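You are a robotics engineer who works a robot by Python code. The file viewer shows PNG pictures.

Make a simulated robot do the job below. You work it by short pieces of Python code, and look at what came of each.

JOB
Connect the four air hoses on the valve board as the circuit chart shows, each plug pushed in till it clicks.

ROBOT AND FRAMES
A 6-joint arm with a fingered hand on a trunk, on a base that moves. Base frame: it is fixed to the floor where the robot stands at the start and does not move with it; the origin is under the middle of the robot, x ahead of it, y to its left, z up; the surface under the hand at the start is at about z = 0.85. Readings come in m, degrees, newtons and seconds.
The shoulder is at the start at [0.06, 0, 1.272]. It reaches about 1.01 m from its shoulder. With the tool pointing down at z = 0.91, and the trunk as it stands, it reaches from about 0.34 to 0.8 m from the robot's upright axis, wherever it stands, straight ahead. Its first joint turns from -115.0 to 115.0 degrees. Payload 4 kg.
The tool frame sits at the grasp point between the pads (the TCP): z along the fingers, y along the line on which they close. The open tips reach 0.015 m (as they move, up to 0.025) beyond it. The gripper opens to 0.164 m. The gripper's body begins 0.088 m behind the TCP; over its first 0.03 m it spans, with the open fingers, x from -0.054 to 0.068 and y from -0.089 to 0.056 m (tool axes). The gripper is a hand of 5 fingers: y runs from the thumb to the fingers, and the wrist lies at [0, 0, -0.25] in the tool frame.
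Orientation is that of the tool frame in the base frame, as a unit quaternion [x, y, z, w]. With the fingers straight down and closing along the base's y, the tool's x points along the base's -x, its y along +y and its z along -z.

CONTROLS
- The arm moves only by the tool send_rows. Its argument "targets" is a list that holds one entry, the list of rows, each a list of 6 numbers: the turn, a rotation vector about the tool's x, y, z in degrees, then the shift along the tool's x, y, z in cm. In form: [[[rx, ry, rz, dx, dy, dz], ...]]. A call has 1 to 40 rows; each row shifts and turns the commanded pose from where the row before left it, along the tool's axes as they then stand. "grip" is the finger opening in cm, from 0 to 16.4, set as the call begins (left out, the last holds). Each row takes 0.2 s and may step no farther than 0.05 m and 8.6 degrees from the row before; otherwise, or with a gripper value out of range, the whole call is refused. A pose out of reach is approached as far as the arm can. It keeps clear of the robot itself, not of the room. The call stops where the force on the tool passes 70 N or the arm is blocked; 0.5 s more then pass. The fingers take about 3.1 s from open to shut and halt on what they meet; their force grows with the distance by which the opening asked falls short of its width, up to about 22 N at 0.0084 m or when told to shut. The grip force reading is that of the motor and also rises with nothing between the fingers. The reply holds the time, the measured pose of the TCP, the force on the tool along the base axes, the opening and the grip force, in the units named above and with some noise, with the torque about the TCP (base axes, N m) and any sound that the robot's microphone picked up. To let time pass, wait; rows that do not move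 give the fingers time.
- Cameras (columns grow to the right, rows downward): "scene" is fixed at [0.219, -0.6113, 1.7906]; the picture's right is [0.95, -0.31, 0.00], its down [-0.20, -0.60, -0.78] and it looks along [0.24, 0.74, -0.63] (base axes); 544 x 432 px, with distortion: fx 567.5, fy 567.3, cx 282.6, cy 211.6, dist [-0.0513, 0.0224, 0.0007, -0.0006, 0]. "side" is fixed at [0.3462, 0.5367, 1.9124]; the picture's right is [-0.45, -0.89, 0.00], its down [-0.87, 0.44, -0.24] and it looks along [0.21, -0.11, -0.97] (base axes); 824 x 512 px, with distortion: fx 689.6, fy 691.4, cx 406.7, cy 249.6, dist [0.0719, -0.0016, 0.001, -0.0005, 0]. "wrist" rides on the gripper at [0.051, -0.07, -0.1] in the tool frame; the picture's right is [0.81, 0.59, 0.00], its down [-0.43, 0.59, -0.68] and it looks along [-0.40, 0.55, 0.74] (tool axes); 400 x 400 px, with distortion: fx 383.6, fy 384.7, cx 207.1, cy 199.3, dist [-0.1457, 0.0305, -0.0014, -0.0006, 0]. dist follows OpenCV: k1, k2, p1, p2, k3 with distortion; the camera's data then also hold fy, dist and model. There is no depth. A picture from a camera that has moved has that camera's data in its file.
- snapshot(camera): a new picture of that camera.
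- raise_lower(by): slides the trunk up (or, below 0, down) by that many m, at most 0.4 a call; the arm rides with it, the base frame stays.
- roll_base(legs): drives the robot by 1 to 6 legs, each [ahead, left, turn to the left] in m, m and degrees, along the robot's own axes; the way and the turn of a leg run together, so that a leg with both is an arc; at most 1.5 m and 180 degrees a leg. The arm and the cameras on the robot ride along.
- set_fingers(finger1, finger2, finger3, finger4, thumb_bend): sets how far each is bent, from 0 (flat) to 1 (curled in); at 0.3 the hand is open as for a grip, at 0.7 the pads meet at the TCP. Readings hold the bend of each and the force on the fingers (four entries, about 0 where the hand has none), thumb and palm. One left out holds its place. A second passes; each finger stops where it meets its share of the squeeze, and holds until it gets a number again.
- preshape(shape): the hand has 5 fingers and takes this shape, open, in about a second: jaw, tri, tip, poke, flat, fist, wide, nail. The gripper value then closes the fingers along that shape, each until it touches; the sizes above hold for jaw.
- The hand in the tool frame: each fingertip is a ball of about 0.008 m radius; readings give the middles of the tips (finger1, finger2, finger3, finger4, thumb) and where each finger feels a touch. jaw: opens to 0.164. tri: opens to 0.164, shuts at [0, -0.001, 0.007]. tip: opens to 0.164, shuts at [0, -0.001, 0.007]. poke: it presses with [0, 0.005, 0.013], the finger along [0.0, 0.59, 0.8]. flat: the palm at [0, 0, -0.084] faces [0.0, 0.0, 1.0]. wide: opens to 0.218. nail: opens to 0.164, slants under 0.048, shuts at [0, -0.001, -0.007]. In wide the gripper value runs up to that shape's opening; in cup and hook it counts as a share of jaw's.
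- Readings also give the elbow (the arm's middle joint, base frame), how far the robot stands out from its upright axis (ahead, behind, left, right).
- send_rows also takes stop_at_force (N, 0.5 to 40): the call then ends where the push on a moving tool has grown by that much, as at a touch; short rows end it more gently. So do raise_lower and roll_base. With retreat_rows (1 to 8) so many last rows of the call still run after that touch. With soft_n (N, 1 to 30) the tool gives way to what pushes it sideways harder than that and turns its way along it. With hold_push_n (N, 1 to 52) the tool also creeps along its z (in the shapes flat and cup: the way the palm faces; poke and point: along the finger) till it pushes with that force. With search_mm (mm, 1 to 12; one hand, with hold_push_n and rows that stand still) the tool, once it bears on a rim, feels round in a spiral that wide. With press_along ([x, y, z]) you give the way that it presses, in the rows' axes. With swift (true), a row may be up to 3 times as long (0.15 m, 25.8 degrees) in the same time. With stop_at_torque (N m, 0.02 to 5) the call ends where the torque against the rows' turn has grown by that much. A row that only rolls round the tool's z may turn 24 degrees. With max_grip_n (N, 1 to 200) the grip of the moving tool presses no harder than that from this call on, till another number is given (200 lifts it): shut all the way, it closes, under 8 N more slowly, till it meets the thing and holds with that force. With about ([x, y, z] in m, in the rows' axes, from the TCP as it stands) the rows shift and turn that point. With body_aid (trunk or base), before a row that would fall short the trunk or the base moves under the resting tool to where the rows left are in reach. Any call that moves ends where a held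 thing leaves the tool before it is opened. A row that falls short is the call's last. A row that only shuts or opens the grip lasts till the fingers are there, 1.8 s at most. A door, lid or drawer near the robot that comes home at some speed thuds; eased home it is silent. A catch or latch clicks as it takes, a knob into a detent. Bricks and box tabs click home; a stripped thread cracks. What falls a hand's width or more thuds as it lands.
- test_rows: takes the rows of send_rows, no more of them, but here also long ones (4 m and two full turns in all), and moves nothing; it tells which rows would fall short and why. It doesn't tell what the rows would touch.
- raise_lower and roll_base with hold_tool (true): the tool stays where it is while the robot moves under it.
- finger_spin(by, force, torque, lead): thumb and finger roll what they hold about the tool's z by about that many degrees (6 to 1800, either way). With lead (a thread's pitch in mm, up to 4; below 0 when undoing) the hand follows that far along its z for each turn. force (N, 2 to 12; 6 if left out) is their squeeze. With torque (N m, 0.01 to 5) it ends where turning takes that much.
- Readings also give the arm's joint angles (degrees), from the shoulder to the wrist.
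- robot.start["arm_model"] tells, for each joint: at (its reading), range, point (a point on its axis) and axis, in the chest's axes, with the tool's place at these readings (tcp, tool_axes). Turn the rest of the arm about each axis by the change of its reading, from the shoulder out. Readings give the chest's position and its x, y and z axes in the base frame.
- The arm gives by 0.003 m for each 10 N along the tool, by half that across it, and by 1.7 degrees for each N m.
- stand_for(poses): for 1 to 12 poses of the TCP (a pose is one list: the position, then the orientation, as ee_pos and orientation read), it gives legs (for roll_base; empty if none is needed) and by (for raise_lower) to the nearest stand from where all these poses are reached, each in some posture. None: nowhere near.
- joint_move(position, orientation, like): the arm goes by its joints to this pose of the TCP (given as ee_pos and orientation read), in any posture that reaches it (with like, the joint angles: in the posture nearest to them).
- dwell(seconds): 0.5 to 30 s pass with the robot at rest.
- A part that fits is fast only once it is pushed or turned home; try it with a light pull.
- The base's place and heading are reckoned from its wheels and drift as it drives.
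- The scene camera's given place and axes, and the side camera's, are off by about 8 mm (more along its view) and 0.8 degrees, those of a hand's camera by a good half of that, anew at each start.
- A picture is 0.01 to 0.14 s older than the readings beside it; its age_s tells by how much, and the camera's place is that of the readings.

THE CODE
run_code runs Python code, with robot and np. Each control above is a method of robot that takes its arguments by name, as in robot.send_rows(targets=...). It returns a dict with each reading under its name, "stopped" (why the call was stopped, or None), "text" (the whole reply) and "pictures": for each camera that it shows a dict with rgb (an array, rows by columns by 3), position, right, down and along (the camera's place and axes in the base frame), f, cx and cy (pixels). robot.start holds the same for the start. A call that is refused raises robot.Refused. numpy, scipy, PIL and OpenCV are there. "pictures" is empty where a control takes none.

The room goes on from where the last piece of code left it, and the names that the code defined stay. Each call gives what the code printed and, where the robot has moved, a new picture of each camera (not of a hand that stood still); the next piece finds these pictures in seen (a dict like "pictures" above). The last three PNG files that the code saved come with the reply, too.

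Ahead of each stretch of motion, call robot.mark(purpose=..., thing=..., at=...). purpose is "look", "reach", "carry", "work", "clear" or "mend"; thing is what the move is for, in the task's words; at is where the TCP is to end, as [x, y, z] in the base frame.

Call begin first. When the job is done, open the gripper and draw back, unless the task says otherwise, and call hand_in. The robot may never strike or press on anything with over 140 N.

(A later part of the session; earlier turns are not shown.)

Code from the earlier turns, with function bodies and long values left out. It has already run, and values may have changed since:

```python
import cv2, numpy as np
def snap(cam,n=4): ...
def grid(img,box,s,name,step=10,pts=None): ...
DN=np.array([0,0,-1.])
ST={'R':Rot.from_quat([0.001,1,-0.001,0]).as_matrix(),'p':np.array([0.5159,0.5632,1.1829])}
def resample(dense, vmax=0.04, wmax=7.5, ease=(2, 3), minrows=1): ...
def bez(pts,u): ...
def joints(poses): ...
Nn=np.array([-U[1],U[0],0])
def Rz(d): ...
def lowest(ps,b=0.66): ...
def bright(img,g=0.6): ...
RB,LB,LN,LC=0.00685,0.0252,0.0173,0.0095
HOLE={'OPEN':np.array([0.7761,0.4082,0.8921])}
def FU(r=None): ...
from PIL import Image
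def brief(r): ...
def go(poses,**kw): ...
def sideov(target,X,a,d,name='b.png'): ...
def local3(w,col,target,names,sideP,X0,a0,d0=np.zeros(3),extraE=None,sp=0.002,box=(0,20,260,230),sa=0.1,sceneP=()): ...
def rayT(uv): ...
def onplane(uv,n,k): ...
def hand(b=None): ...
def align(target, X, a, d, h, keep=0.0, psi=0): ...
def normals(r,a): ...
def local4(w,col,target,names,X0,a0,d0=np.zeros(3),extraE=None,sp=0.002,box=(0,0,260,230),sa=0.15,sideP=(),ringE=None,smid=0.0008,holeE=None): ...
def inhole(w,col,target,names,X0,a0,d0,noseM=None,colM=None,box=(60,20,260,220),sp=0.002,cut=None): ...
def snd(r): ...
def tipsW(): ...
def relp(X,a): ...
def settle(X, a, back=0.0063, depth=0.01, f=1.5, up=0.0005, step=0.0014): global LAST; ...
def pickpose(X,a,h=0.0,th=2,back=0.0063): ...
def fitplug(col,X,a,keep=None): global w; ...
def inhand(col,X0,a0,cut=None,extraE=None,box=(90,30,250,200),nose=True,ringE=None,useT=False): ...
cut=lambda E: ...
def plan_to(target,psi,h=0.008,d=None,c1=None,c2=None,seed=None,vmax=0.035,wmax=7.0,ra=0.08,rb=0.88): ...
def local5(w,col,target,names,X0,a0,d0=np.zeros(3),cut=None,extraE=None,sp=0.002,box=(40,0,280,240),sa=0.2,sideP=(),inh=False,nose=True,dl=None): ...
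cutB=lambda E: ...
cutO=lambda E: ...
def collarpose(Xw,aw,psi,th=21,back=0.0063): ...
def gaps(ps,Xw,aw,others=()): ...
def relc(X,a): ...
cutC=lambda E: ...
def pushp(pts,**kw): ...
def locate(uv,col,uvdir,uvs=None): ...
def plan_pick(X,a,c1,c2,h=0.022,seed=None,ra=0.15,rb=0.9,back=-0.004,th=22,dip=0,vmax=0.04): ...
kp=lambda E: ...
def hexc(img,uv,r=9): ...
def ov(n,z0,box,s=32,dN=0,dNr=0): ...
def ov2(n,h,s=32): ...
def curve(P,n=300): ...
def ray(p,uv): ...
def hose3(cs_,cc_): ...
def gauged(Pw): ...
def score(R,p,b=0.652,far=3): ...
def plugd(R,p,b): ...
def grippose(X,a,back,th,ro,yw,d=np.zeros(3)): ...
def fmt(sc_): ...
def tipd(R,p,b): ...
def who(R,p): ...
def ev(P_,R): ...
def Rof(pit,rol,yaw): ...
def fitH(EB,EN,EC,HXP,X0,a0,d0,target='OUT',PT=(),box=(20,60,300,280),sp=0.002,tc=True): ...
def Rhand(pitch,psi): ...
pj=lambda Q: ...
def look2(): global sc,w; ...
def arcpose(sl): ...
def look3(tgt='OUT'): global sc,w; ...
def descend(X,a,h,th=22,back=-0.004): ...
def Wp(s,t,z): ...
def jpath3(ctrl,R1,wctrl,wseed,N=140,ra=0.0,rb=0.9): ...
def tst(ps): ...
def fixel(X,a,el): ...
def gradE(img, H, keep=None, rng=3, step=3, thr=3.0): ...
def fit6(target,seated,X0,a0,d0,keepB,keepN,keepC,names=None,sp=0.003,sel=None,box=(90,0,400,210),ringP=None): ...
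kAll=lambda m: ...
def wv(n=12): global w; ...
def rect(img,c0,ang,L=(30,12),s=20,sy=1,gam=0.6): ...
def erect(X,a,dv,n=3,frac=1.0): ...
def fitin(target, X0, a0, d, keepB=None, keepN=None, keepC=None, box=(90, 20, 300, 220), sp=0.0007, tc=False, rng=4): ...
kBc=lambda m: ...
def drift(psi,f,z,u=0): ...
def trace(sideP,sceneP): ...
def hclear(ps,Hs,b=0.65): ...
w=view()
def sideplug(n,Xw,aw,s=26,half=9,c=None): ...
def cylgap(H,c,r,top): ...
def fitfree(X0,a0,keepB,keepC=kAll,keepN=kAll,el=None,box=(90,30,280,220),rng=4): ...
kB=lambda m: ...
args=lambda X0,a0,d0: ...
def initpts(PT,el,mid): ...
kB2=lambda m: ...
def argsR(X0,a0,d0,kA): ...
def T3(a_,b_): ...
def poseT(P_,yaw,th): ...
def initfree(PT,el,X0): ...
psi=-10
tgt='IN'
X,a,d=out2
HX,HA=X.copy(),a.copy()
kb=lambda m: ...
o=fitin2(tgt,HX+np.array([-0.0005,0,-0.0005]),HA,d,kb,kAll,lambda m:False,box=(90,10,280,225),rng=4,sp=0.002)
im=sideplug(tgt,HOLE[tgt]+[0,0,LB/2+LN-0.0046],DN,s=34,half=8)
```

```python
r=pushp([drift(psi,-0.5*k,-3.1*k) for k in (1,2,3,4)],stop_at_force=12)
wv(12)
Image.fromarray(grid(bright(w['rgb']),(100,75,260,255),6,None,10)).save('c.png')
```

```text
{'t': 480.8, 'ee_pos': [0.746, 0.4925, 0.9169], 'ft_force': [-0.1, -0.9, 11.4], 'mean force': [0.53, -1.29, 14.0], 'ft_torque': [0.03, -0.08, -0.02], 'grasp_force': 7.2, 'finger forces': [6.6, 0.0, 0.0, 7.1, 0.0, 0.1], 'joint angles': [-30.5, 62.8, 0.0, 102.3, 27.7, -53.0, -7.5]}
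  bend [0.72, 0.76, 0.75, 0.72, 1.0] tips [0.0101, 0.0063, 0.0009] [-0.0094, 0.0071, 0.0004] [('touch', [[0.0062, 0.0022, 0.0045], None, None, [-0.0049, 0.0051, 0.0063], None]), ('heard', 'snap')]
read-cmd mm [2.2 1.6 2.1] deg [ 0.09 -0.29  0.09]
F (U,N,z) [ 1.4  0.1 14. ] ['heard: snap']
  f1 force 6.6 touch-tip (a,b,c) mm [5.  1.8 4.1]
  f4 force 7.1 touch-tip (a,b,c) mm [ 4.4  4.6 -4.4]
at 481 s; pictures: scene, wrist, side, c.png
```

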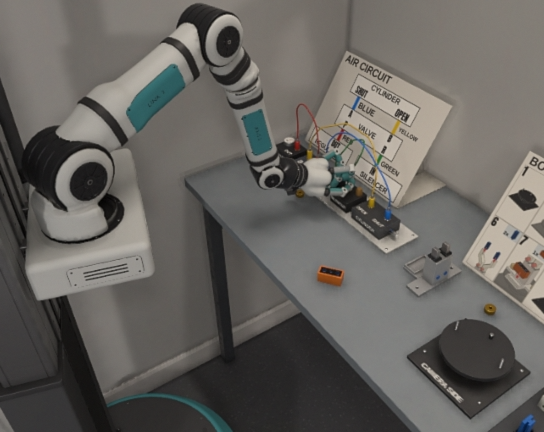

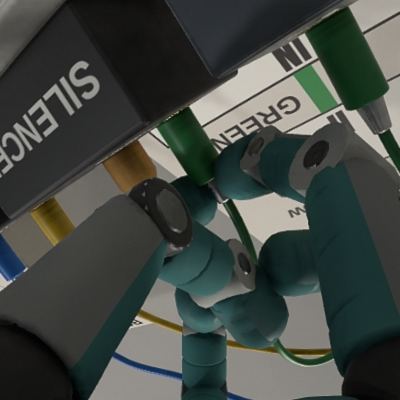

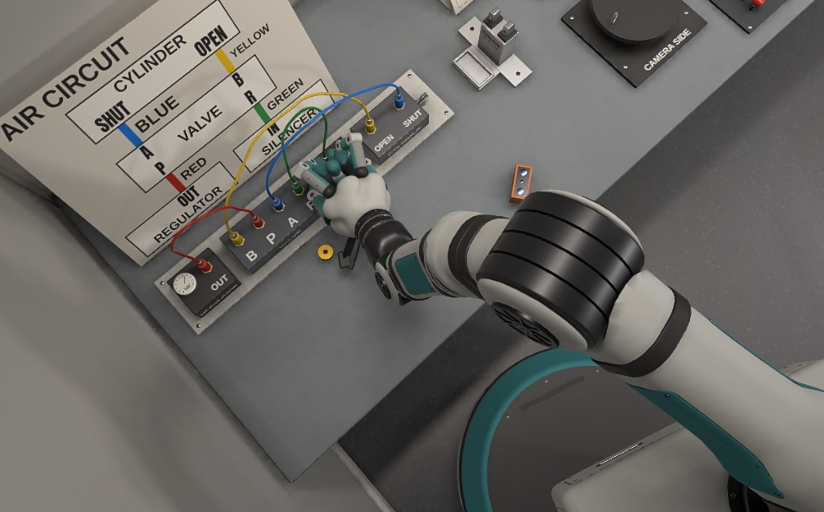

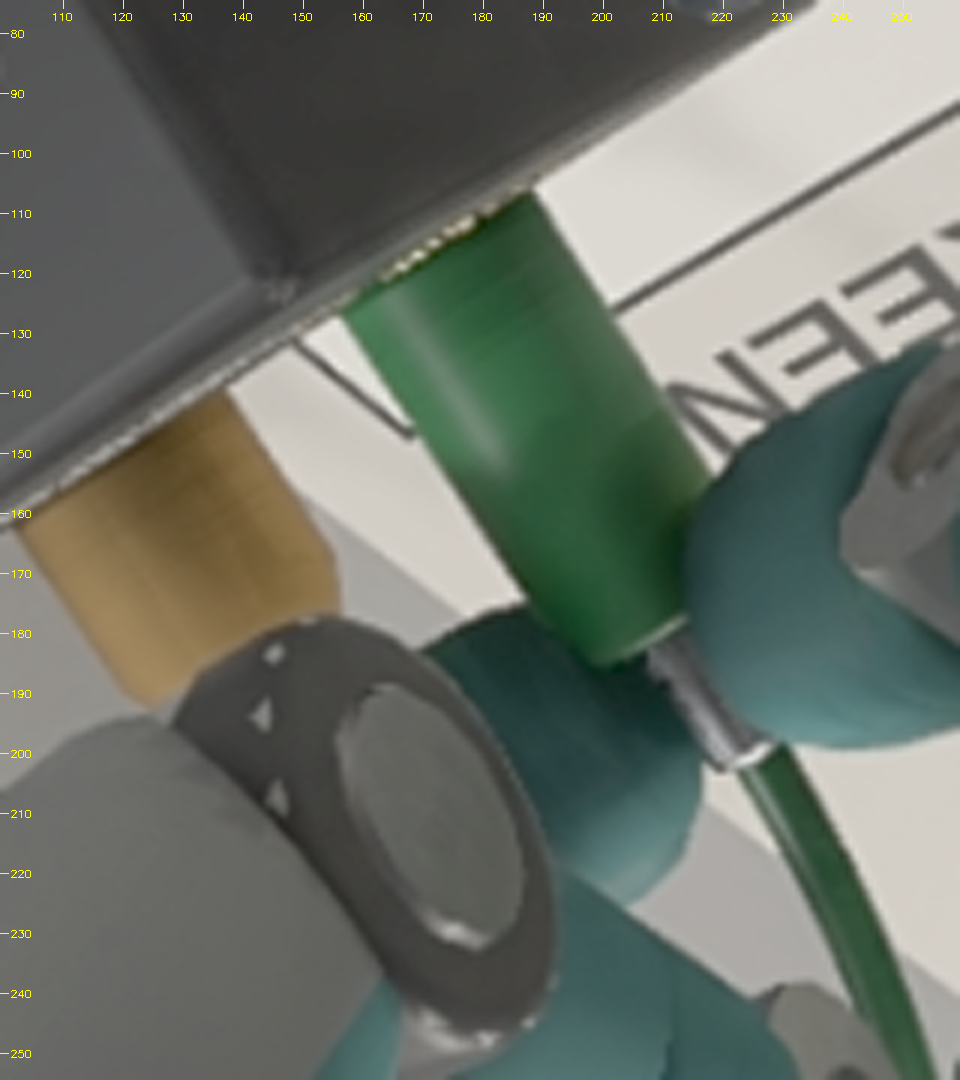

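```python
robot.mark(purpose='work',thing='light pull on the green plug in IN',at=(ST['p']+[0,0,0.0205]).round(3).tolist())
r=pushp([drift(psi,1.3,6),drift(psi,2.6,12),drift(psi,3.5,17),drift(psi,4,20.5)])
wv(12)
Image.fromarray(grid(bright(w['rgb']),(100,45,260,225),6,None,10)).save('c.png')
```

```text
{'t': 482.5, 'ee_pos': [0.7471, 0.4927, 0.9342], 'ft_force': [0.2, 0.1, 1.1], 'mean force': [-0.54, 0.08, 0.53], 'ft_torque': [0.03, -0.01, 0.01], 'grasp_force': 1.7, 'finger forces': [1.4, 0.0, 0.1, 0.6, 0.1, 0.0], 'joint angles': [-30.3, 60.0, 0.0, 103.9, 27.8, -51.6, -8.1]}
  bend [0.71, 0.76, 0.75, 0.72, 1.0] tips [0.0088, -0.0027, 0.0022] [-0.0075, -0.0012, 0.0021] [('touch', [[0.0031, -0.0039, 0.0047], None, None, [-0.0027, -0.004, 0.0064], None])]
read-cmd mm [-0.7  1.4 -1.1] deg [-0.14 -0.08  0.13]
F (U,N,z) [-0.2 -0.5  0.5] []
  f1 force 1.4 touch-tip (a,b,c) mm [1.8 2.  5.8]
  f4 force 0.6 touch-tip (a,b,c) mm [ 4.5  2.8 -4.6]
at 483 s; pictures: scene, wrist, side, c.png
```

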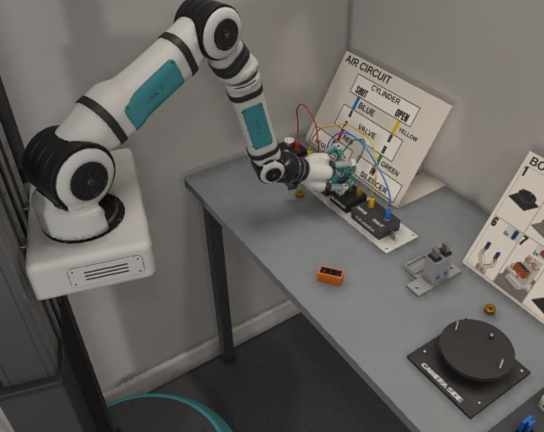

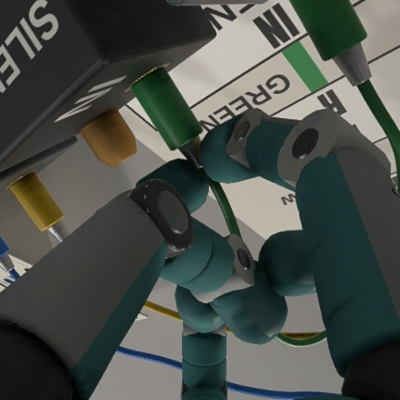

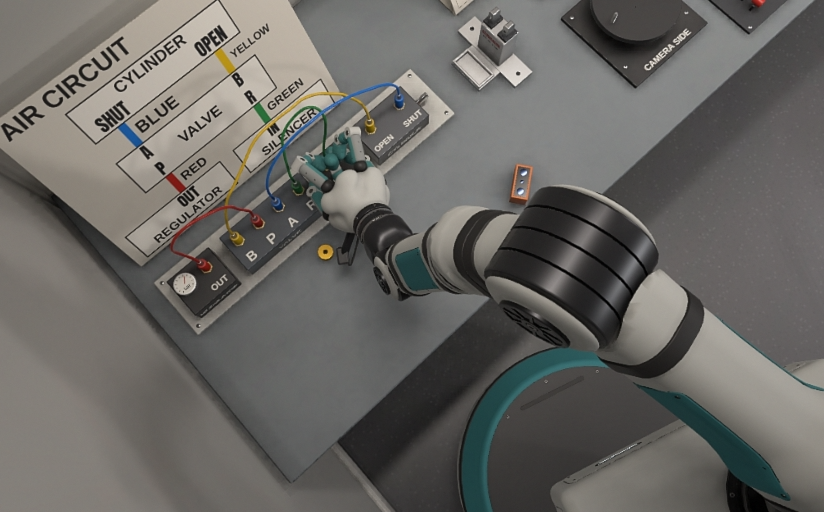

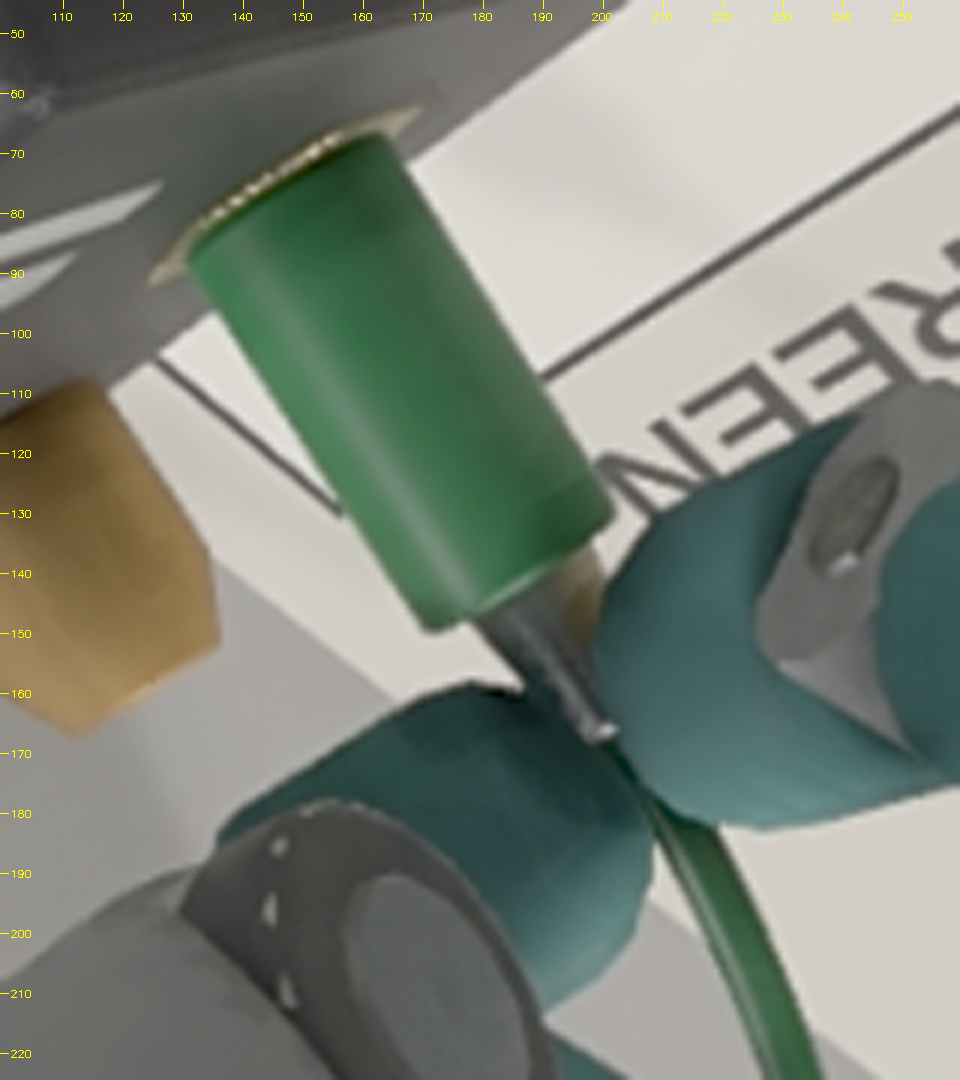

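```python
fw=Rz(psi)@Nn;p0=ST['p'].copy();R0=ST['R'].copy()
dense=[]
for u in np.linspace(0,1,60):
    p=bez([p0,p0-fw*0.06+[0,0,0.005],p0-fw*0.11+[0,0,0.03],p0-fw*0.135+[0,0,0.075]],u);dense.append((R0,p))
ps=resample(dense,vmax=0.025,wmax=5,ease=(3,1))
print(len(ps),joints(ps)[-1].round(),lowest(ps));ok=tst(ps)
robot.mark(purpose='clear',thing='green hose plug in silencer IN',at=ps[-1][1].round(3).tolist())
if ok:
    r=robot.set_fingers(finger1=0.645,finger4=0.645);LAST=r;brief(r)
    r=go(ps);print(snd(r),FU(r))
    wv(12);Image.fromarray(bright(w['rgb'])).resize((1000,1000),Image.LANCZOS).save('c.png')
```

```text
9 [-39.  42. 130.  35. -60.  -5.] [0.039, 0.04, 0.043, 0.05, 0.059, 0.071, 0.086, 0.103, 0.113]
['every row is in reach']
{'t': 483.6, 'ee_pos': [0.7484, 0.493, 0.9326], 'ft_force': [-0.7, 0.5, 0.7], 'mean force': [-0.31, 0.17, 0.84], 'ft_torque': [-0.01, -0.01, 0.0], 'grasp_force': 0.0, 'finger forces': [0.1, 0.1, 0.0, 0.1, 0.1, 0.1], 'joint angles': [-30.3, 60.1, 0.0, 103.9, 27.9, -51.6, -8.1]}
  bend [0.64, 0.76, 0.75, 0.65, 1.0] tips [0.019, -0.0058, 0.0066] [-0.0187, -0.0056, 0.0058] []
{'t': 485.9, 'ee_pos': [0.6145, 0.4763, 1.0075], 'ft_force': [-0.6, -0.9, 0.4], 'ft_torque': [-0.02, -0.02, 0.03], 'grasp_force': 0.0, 'finger forces': [0.0, 0.1, 0.0, 0.0, 0.0, 0.1], 'joint angles': [-38.9, 42.1, 0.0, 130.7, 34.2, -60.0, -4.4]}
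  bend [0.64, 0.76, 0.75, 0.64, 1.0] tips [0.019, -0.0058, 0.0066] [-0.0187, -0.0056, 0.0058] []
read-cmd mm [ 0.9 -0.1 -2.8] deg [-0.2   0.09  0.2 ]
[] [ 0.7 -0.8  0.4]
at 486 s; pictures: scene, wrist, side, c.png
```

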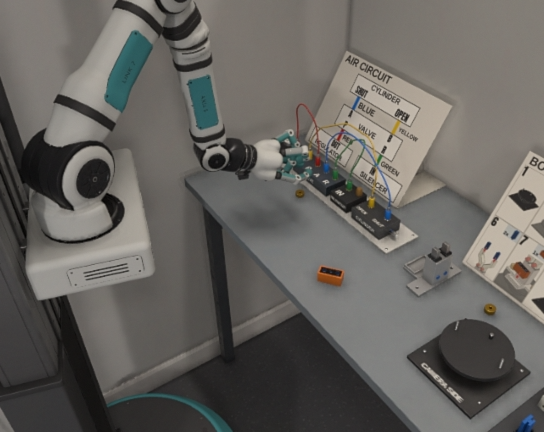

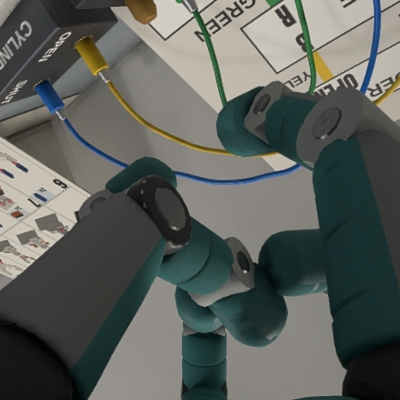

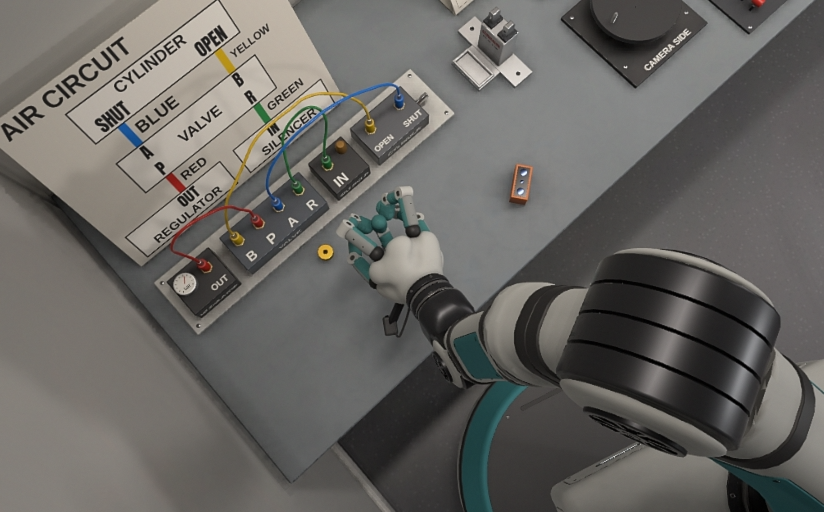

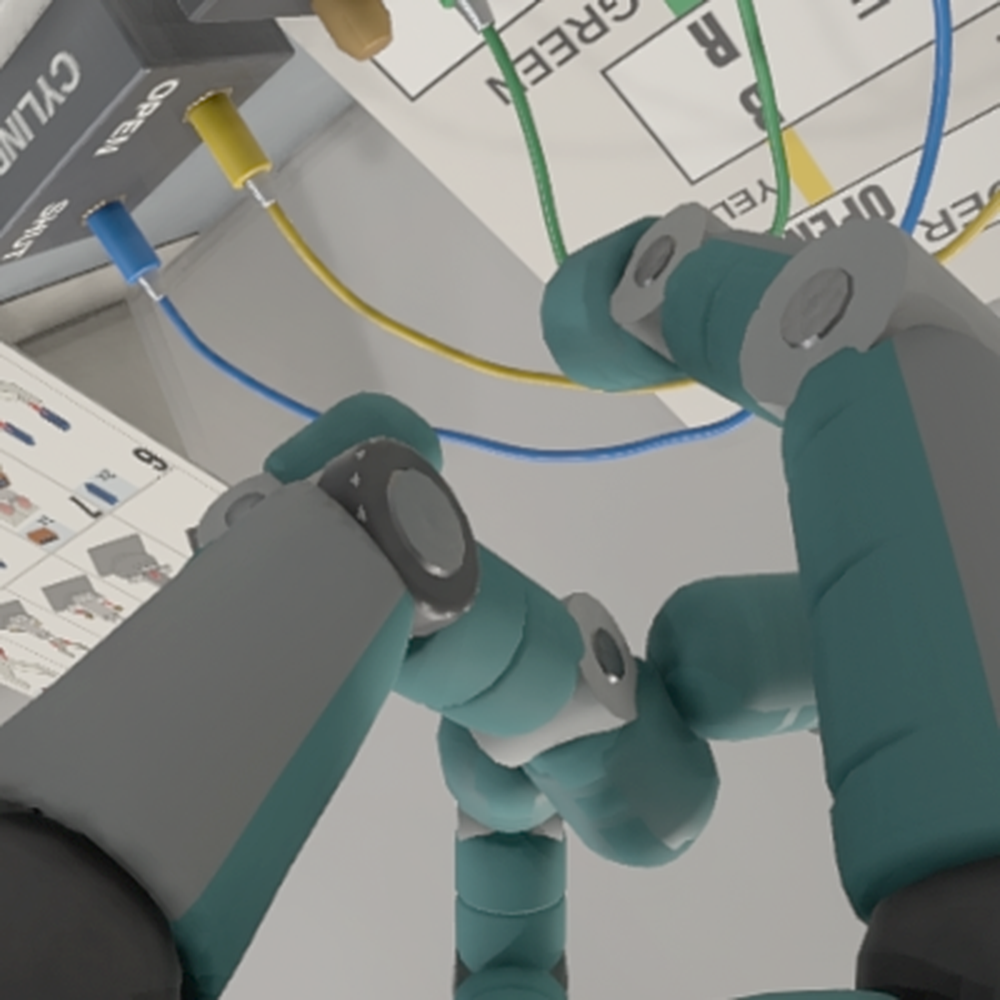

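```python
sv=snap('side',30);sc=snap('scene',30)
im=grid(bright(sv['rgb'],0.8),(0,0,470,345),3,None,50);Image.fromarray(im).save('a.png')
box=(140,60,470,345);s=4
im=cv2.resize(bright(sv['rgb'],0.8)[box[1]:box[3],box[0]:box[2]],None,fx=s,fy=s,interpolation=cv2.INTER_CUBIC)
tiles=[]
for n in ['OUT','B','P','A','R','IN','OPEN','SHUT']:
    t=sideplug(n,HOLE[n]+[0,0,LB/2],DN,s=11,half=8).copy();cv2.putText(t,n,(60,t.shape[0]-8),0,0.6,(255,255,255),2);tiles.append(t)
Image.fromarray(np.hstack(tiles)).save('b.png')
s0=robot.start['pictures']
Image.fromarray(np.vstack([cv2.resize(bright(x,0.8)[90:330,230:544],None,fx=3,fy=3,interpolation=cv2.INTER_CUBIC) for x in (s0['scene']['rgb'],sc['rgb'])])).save('c.png')
```

```text
at 486 s; pictures: a.png, b.png, c.png
```

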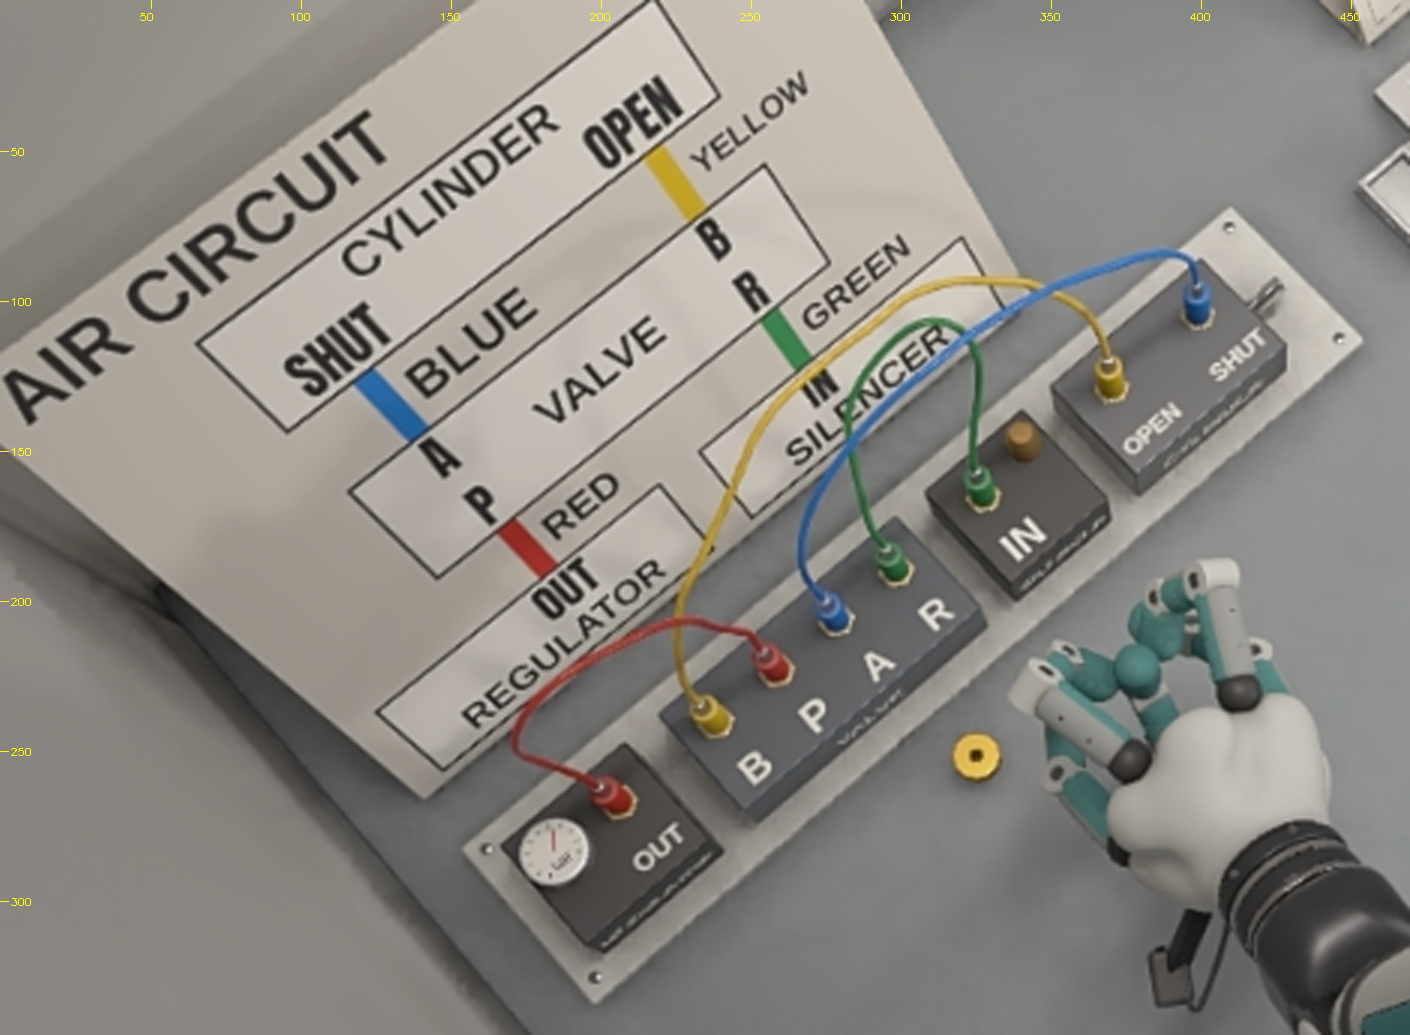

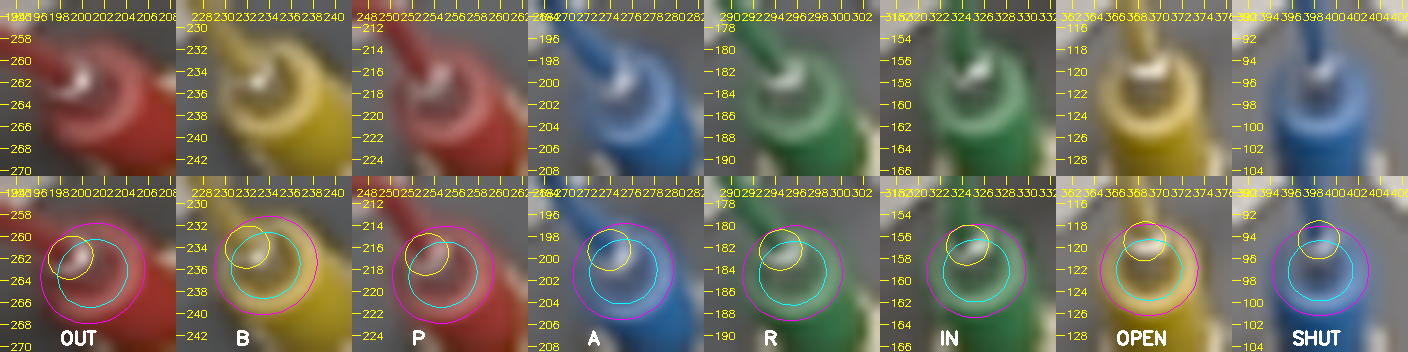

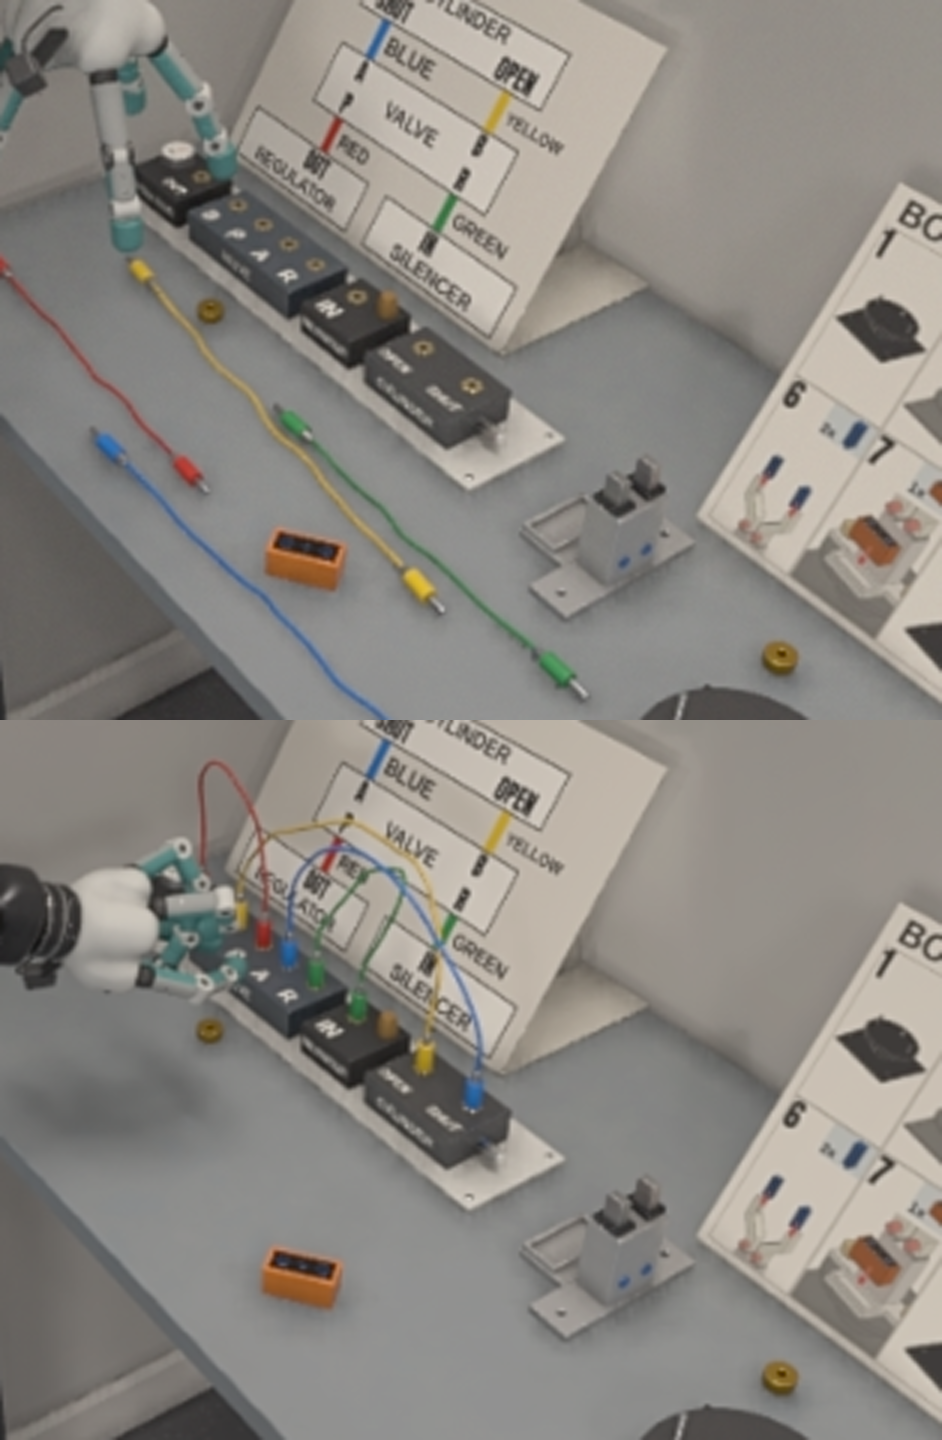

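```python
p0=ST['p'].copy();R0=ST['R'].copy()
dense=[(R0,p0+u*(-fw*0.03+np.array([0,0,0.085]))) for u in np.linspace(0,1,30)]
ps=resample(dense,vmax=0.011,wmax=5,ease=(1,2))
print(len(ps),joints(ps)[-1].round());ok=tst(ps)
if ok:
    robot.mark(purpose='clear',thing='valve board',at=ps[-1][1].round(3).tolist())
    r=go(ps,grip=11);print(snd(r),r.get('opening'),r['text'][:400])
sv=snap('side',20);sc=snap('scene',20)
def om(img,box):
    g=img.astype(float)[box[1]:box[3],box[0]:box[2]];m=(g[...,0]>1.5*g[...,1])&(g[...,0]>2.2*g[...,2])&(g[...,0]>60);y,x=np.nonzero(m)
    c=np.cov(np.c_[x,y].T);ev,V=np.linalg.eigh(c);return round(x.mean()+box[0],1),round(y.mean()+box[1],1),round(np.degrees(np.arctan2(V[1,1],V[0,1]))%180,1),len(x)
print('scene',om(s0['scene']['rgb'],(310,258,352,290)),om(sc['rgb'],(310,258,352,290)))
try: print('side',om(s0['side']['rgb'],(500,155,545,215)),om(sv['rgb'],(500,155,545,215)))
except Exception as e: print(e)
Image.fromarray(np.vstack([bright(s0['side']['rgb'],0.8),bright(sv['rgb'],0.8)])).save('a.png')
Image.fromarray(np.vstack([cv2.resize(bright(x,0.8),None,fx=1.6,fy=1.6,interpolation=cv2.INTER_CUBIC) for x in (s0['scene']['rgb'],sc['rgb'])])).save('b.png')
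```

```text
10 [-42.  25. 139.  41. -54. -11.]
['every row is in reach']
{'t': 488.4, 'ee_pos': [0.5842, 0.474, 1.0938], 'ft_force': [0.1, 0.2, -0.6], 'ft_torque': [-0.01, 0.03, 0.0], 'grasp_force': 0.0, 'finger forces': [0.1, 0.0, 0.0, 0.1, 0.0, 0.1], 'joint angles': [-41.8, 24.9, 0.0, 139.4, 40.8, -53.5, -11.2]}
  bend [0.75, 0.76, 0.75, 0.76, 0.84] tips [0.0259, -0.0083, -0.0319] [-0.025, -0.0079, -0.0318] []
read-cmd mm [ 0.4  0.9 -1.5] deg [-0.2   0.09  0.2 ]
[] None t: 488.4
ee_pos: [0.5842, 0.474, 1.0938]
orientation: [0.558, 0.627, 0.405, 0.363]
ft_force: [0.1, 0.2, -0.6]
ft_torque: [-0.01, 0.03, 0.0]
finger_gap: 0.0002
grasp_force: 0.0
shape: poke
bend: [0.75, 0.76, 0.75, 0.76, 0.84]
finger forces: [0.1, 0.0, 0.0, 0.1, 0.0, 0.1]
fingertips: [[0.0259, -0.0083, -0.0319], [0.0157, 0.0216, -0.0317], [-0.0165, 0.0223, -0.0301], [-0.025, -0.0079, -0.0318], [-0.0
scene (np.float64(331.1), np.float64(278.0), np.float64(10.6), 262) (np.float64(329.8), np.float64(277.4), np.float64(12.6), 261)
numpy/lib/_function_base_impl.py:571: RuntimeWarning: Mean of empty slice.
  avg = a.mean(axis, **keepdims_kw)
numpy/_core/_methods.py:136: RuntimeWarning: invalid value encountered in divide
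  ret = um.true_divide(
code429:11: RuntimeWarning: Degrees of freedom <= 0 for slice
  c=np.cov(np.c_[x,y].T);ev,V=np.linalg.eigh(c);return round(x.mean()+box[0],1),round(y.mean()+box[1],1),round(np.degrees(np.arctan2(V[1,1],V[0,1]))%180,1),len(x)
numpy/lib/_function_base_impl.py:2914: RuntimeWarning: divide by zero encountered in divide
  c *= np.true_divide(1, fact)
numpy/lib/_function_base_impl.py:2914: RuntimeWarning: invalid value encountered in multiply
  c *= np.true_divide(1, fact)
code429:11: RuntimeWarning: Mean of empty slice.
  c=np.cov(np.c_[x,y].T);ev,V=np.linalg.eigh(c);return round(x.mean()+box[0],1),round(y.mean()+box[1],1),round(np.degrees(np.arctan2(V[1,1],V[0,1]))%180,1),len(x)
numpy/_core/_methods.py:144: RuntimeWarning: invalid value encountered in scalar divide
  ret = ret.dtype.type(ret / rcount)
side (np.float64(nan), np.float64(nan), np.float64(nan), 0) (np.float64(516.6), np.float64(195.1), np.float64(75.3), 87)
at 488 s; pictures: scene, wrist, side, a.png, b.png
```

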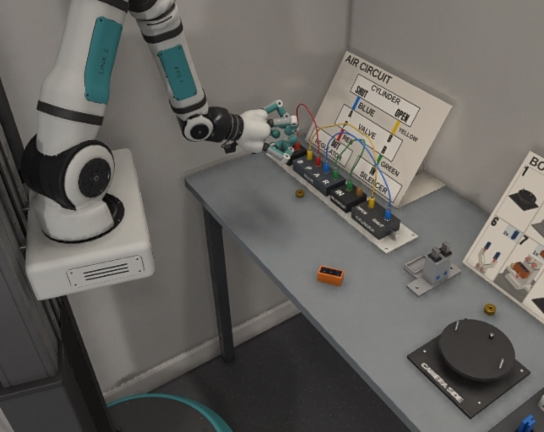

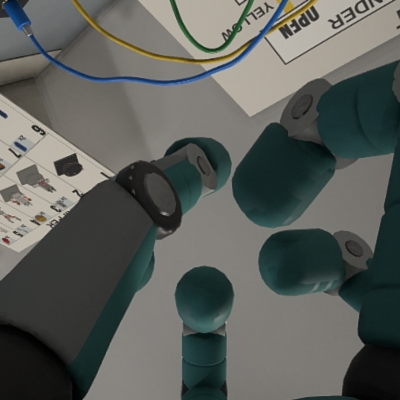

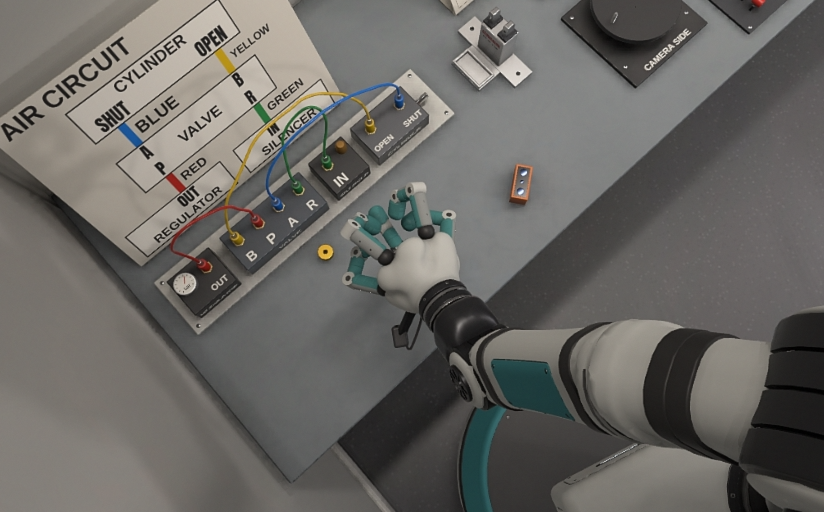

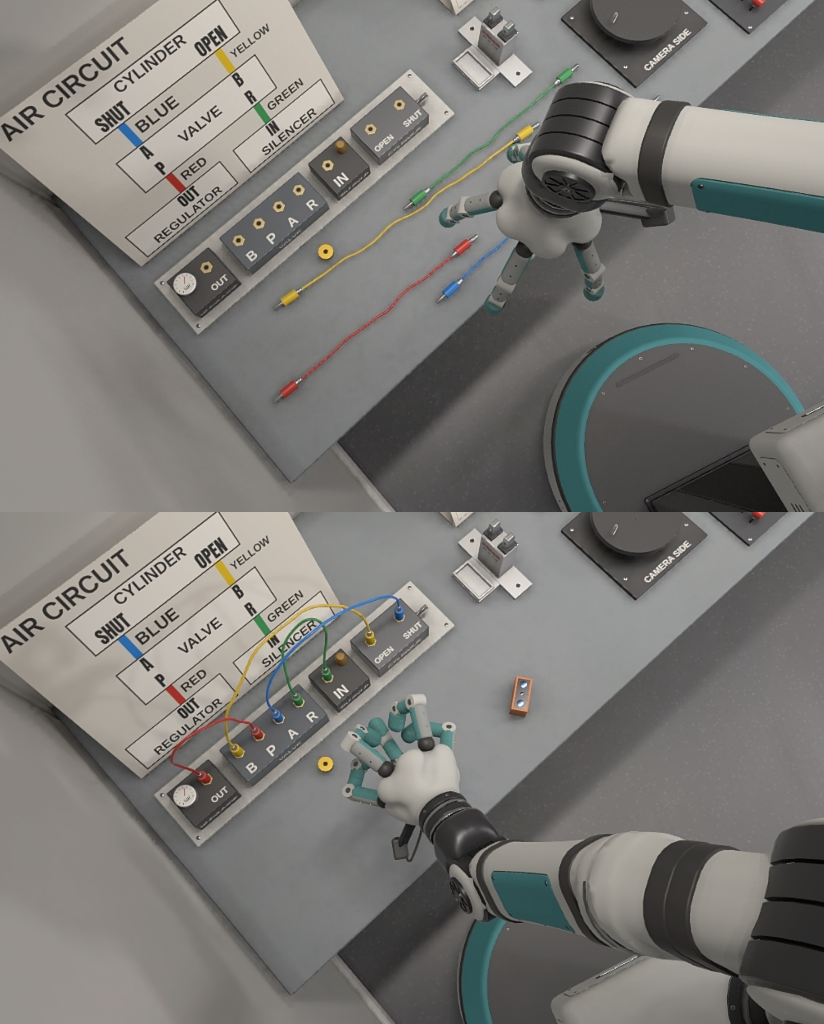

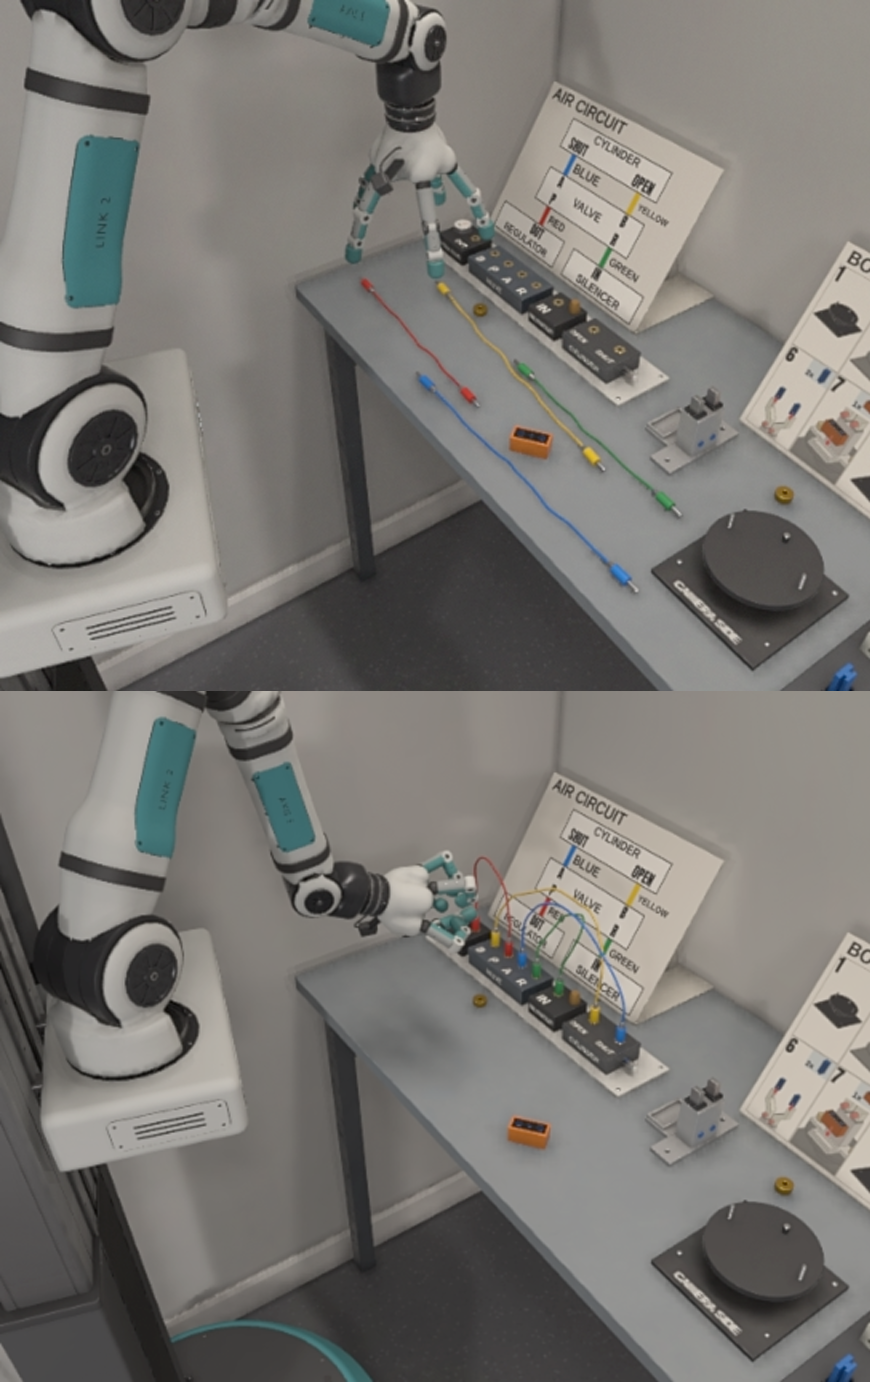

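```python
robot.mark(purpose='clear',thing='valve board',at=ST['p'].round(3).tolist())
r=robot.preshape(shape='jaw');LAST=r;print(r['text'][:330]);print(snd(r))
```

```text
t: 489.3
ee_pos: [0.5843, 0.4739, 1.0938]
orientation: [0.558, 0.627, 0.405, 0.363]
ft_force: [-1.1, 0.8, -0.6]
ft_torque: [0.0, -0.01, -0.02]
finger_gap: 0.1595
grasp_force: 0.1
shape: jaw
bend: [0.31, 0.31, 0.31, 0.32, 0.31]
finger forces: [0.0, 0.1, 0.0, 0.0, 0.1, 0.0]
fingertips: [[0.0836, -0.0273, 0.007], [0.0512, 0.0711, 0
[]
at 489 s; pictures: scene, wrist, side
```

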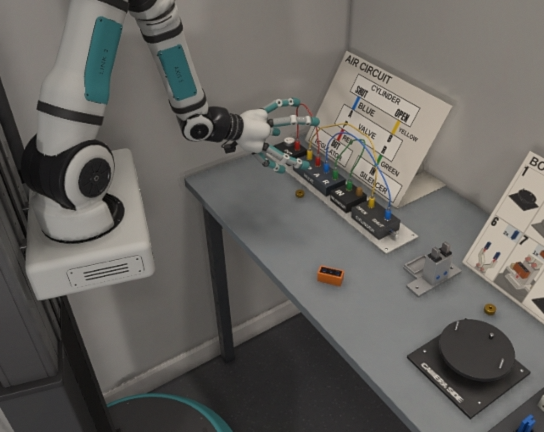

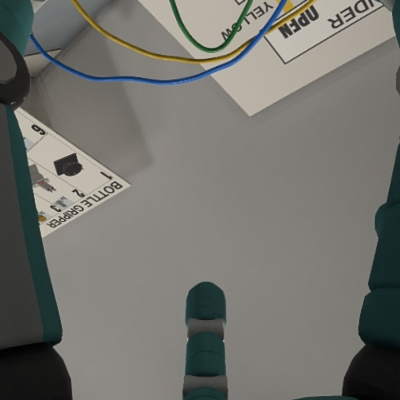

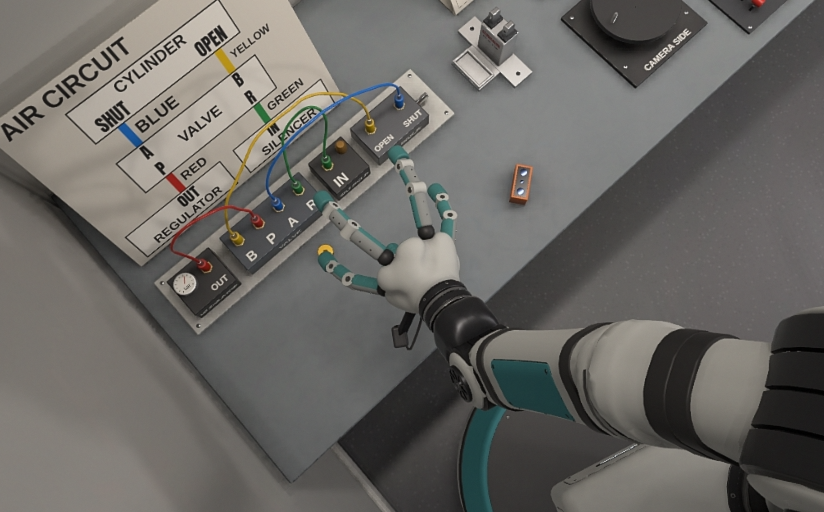

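Request:
hand_in()

```text
Handed in.
```

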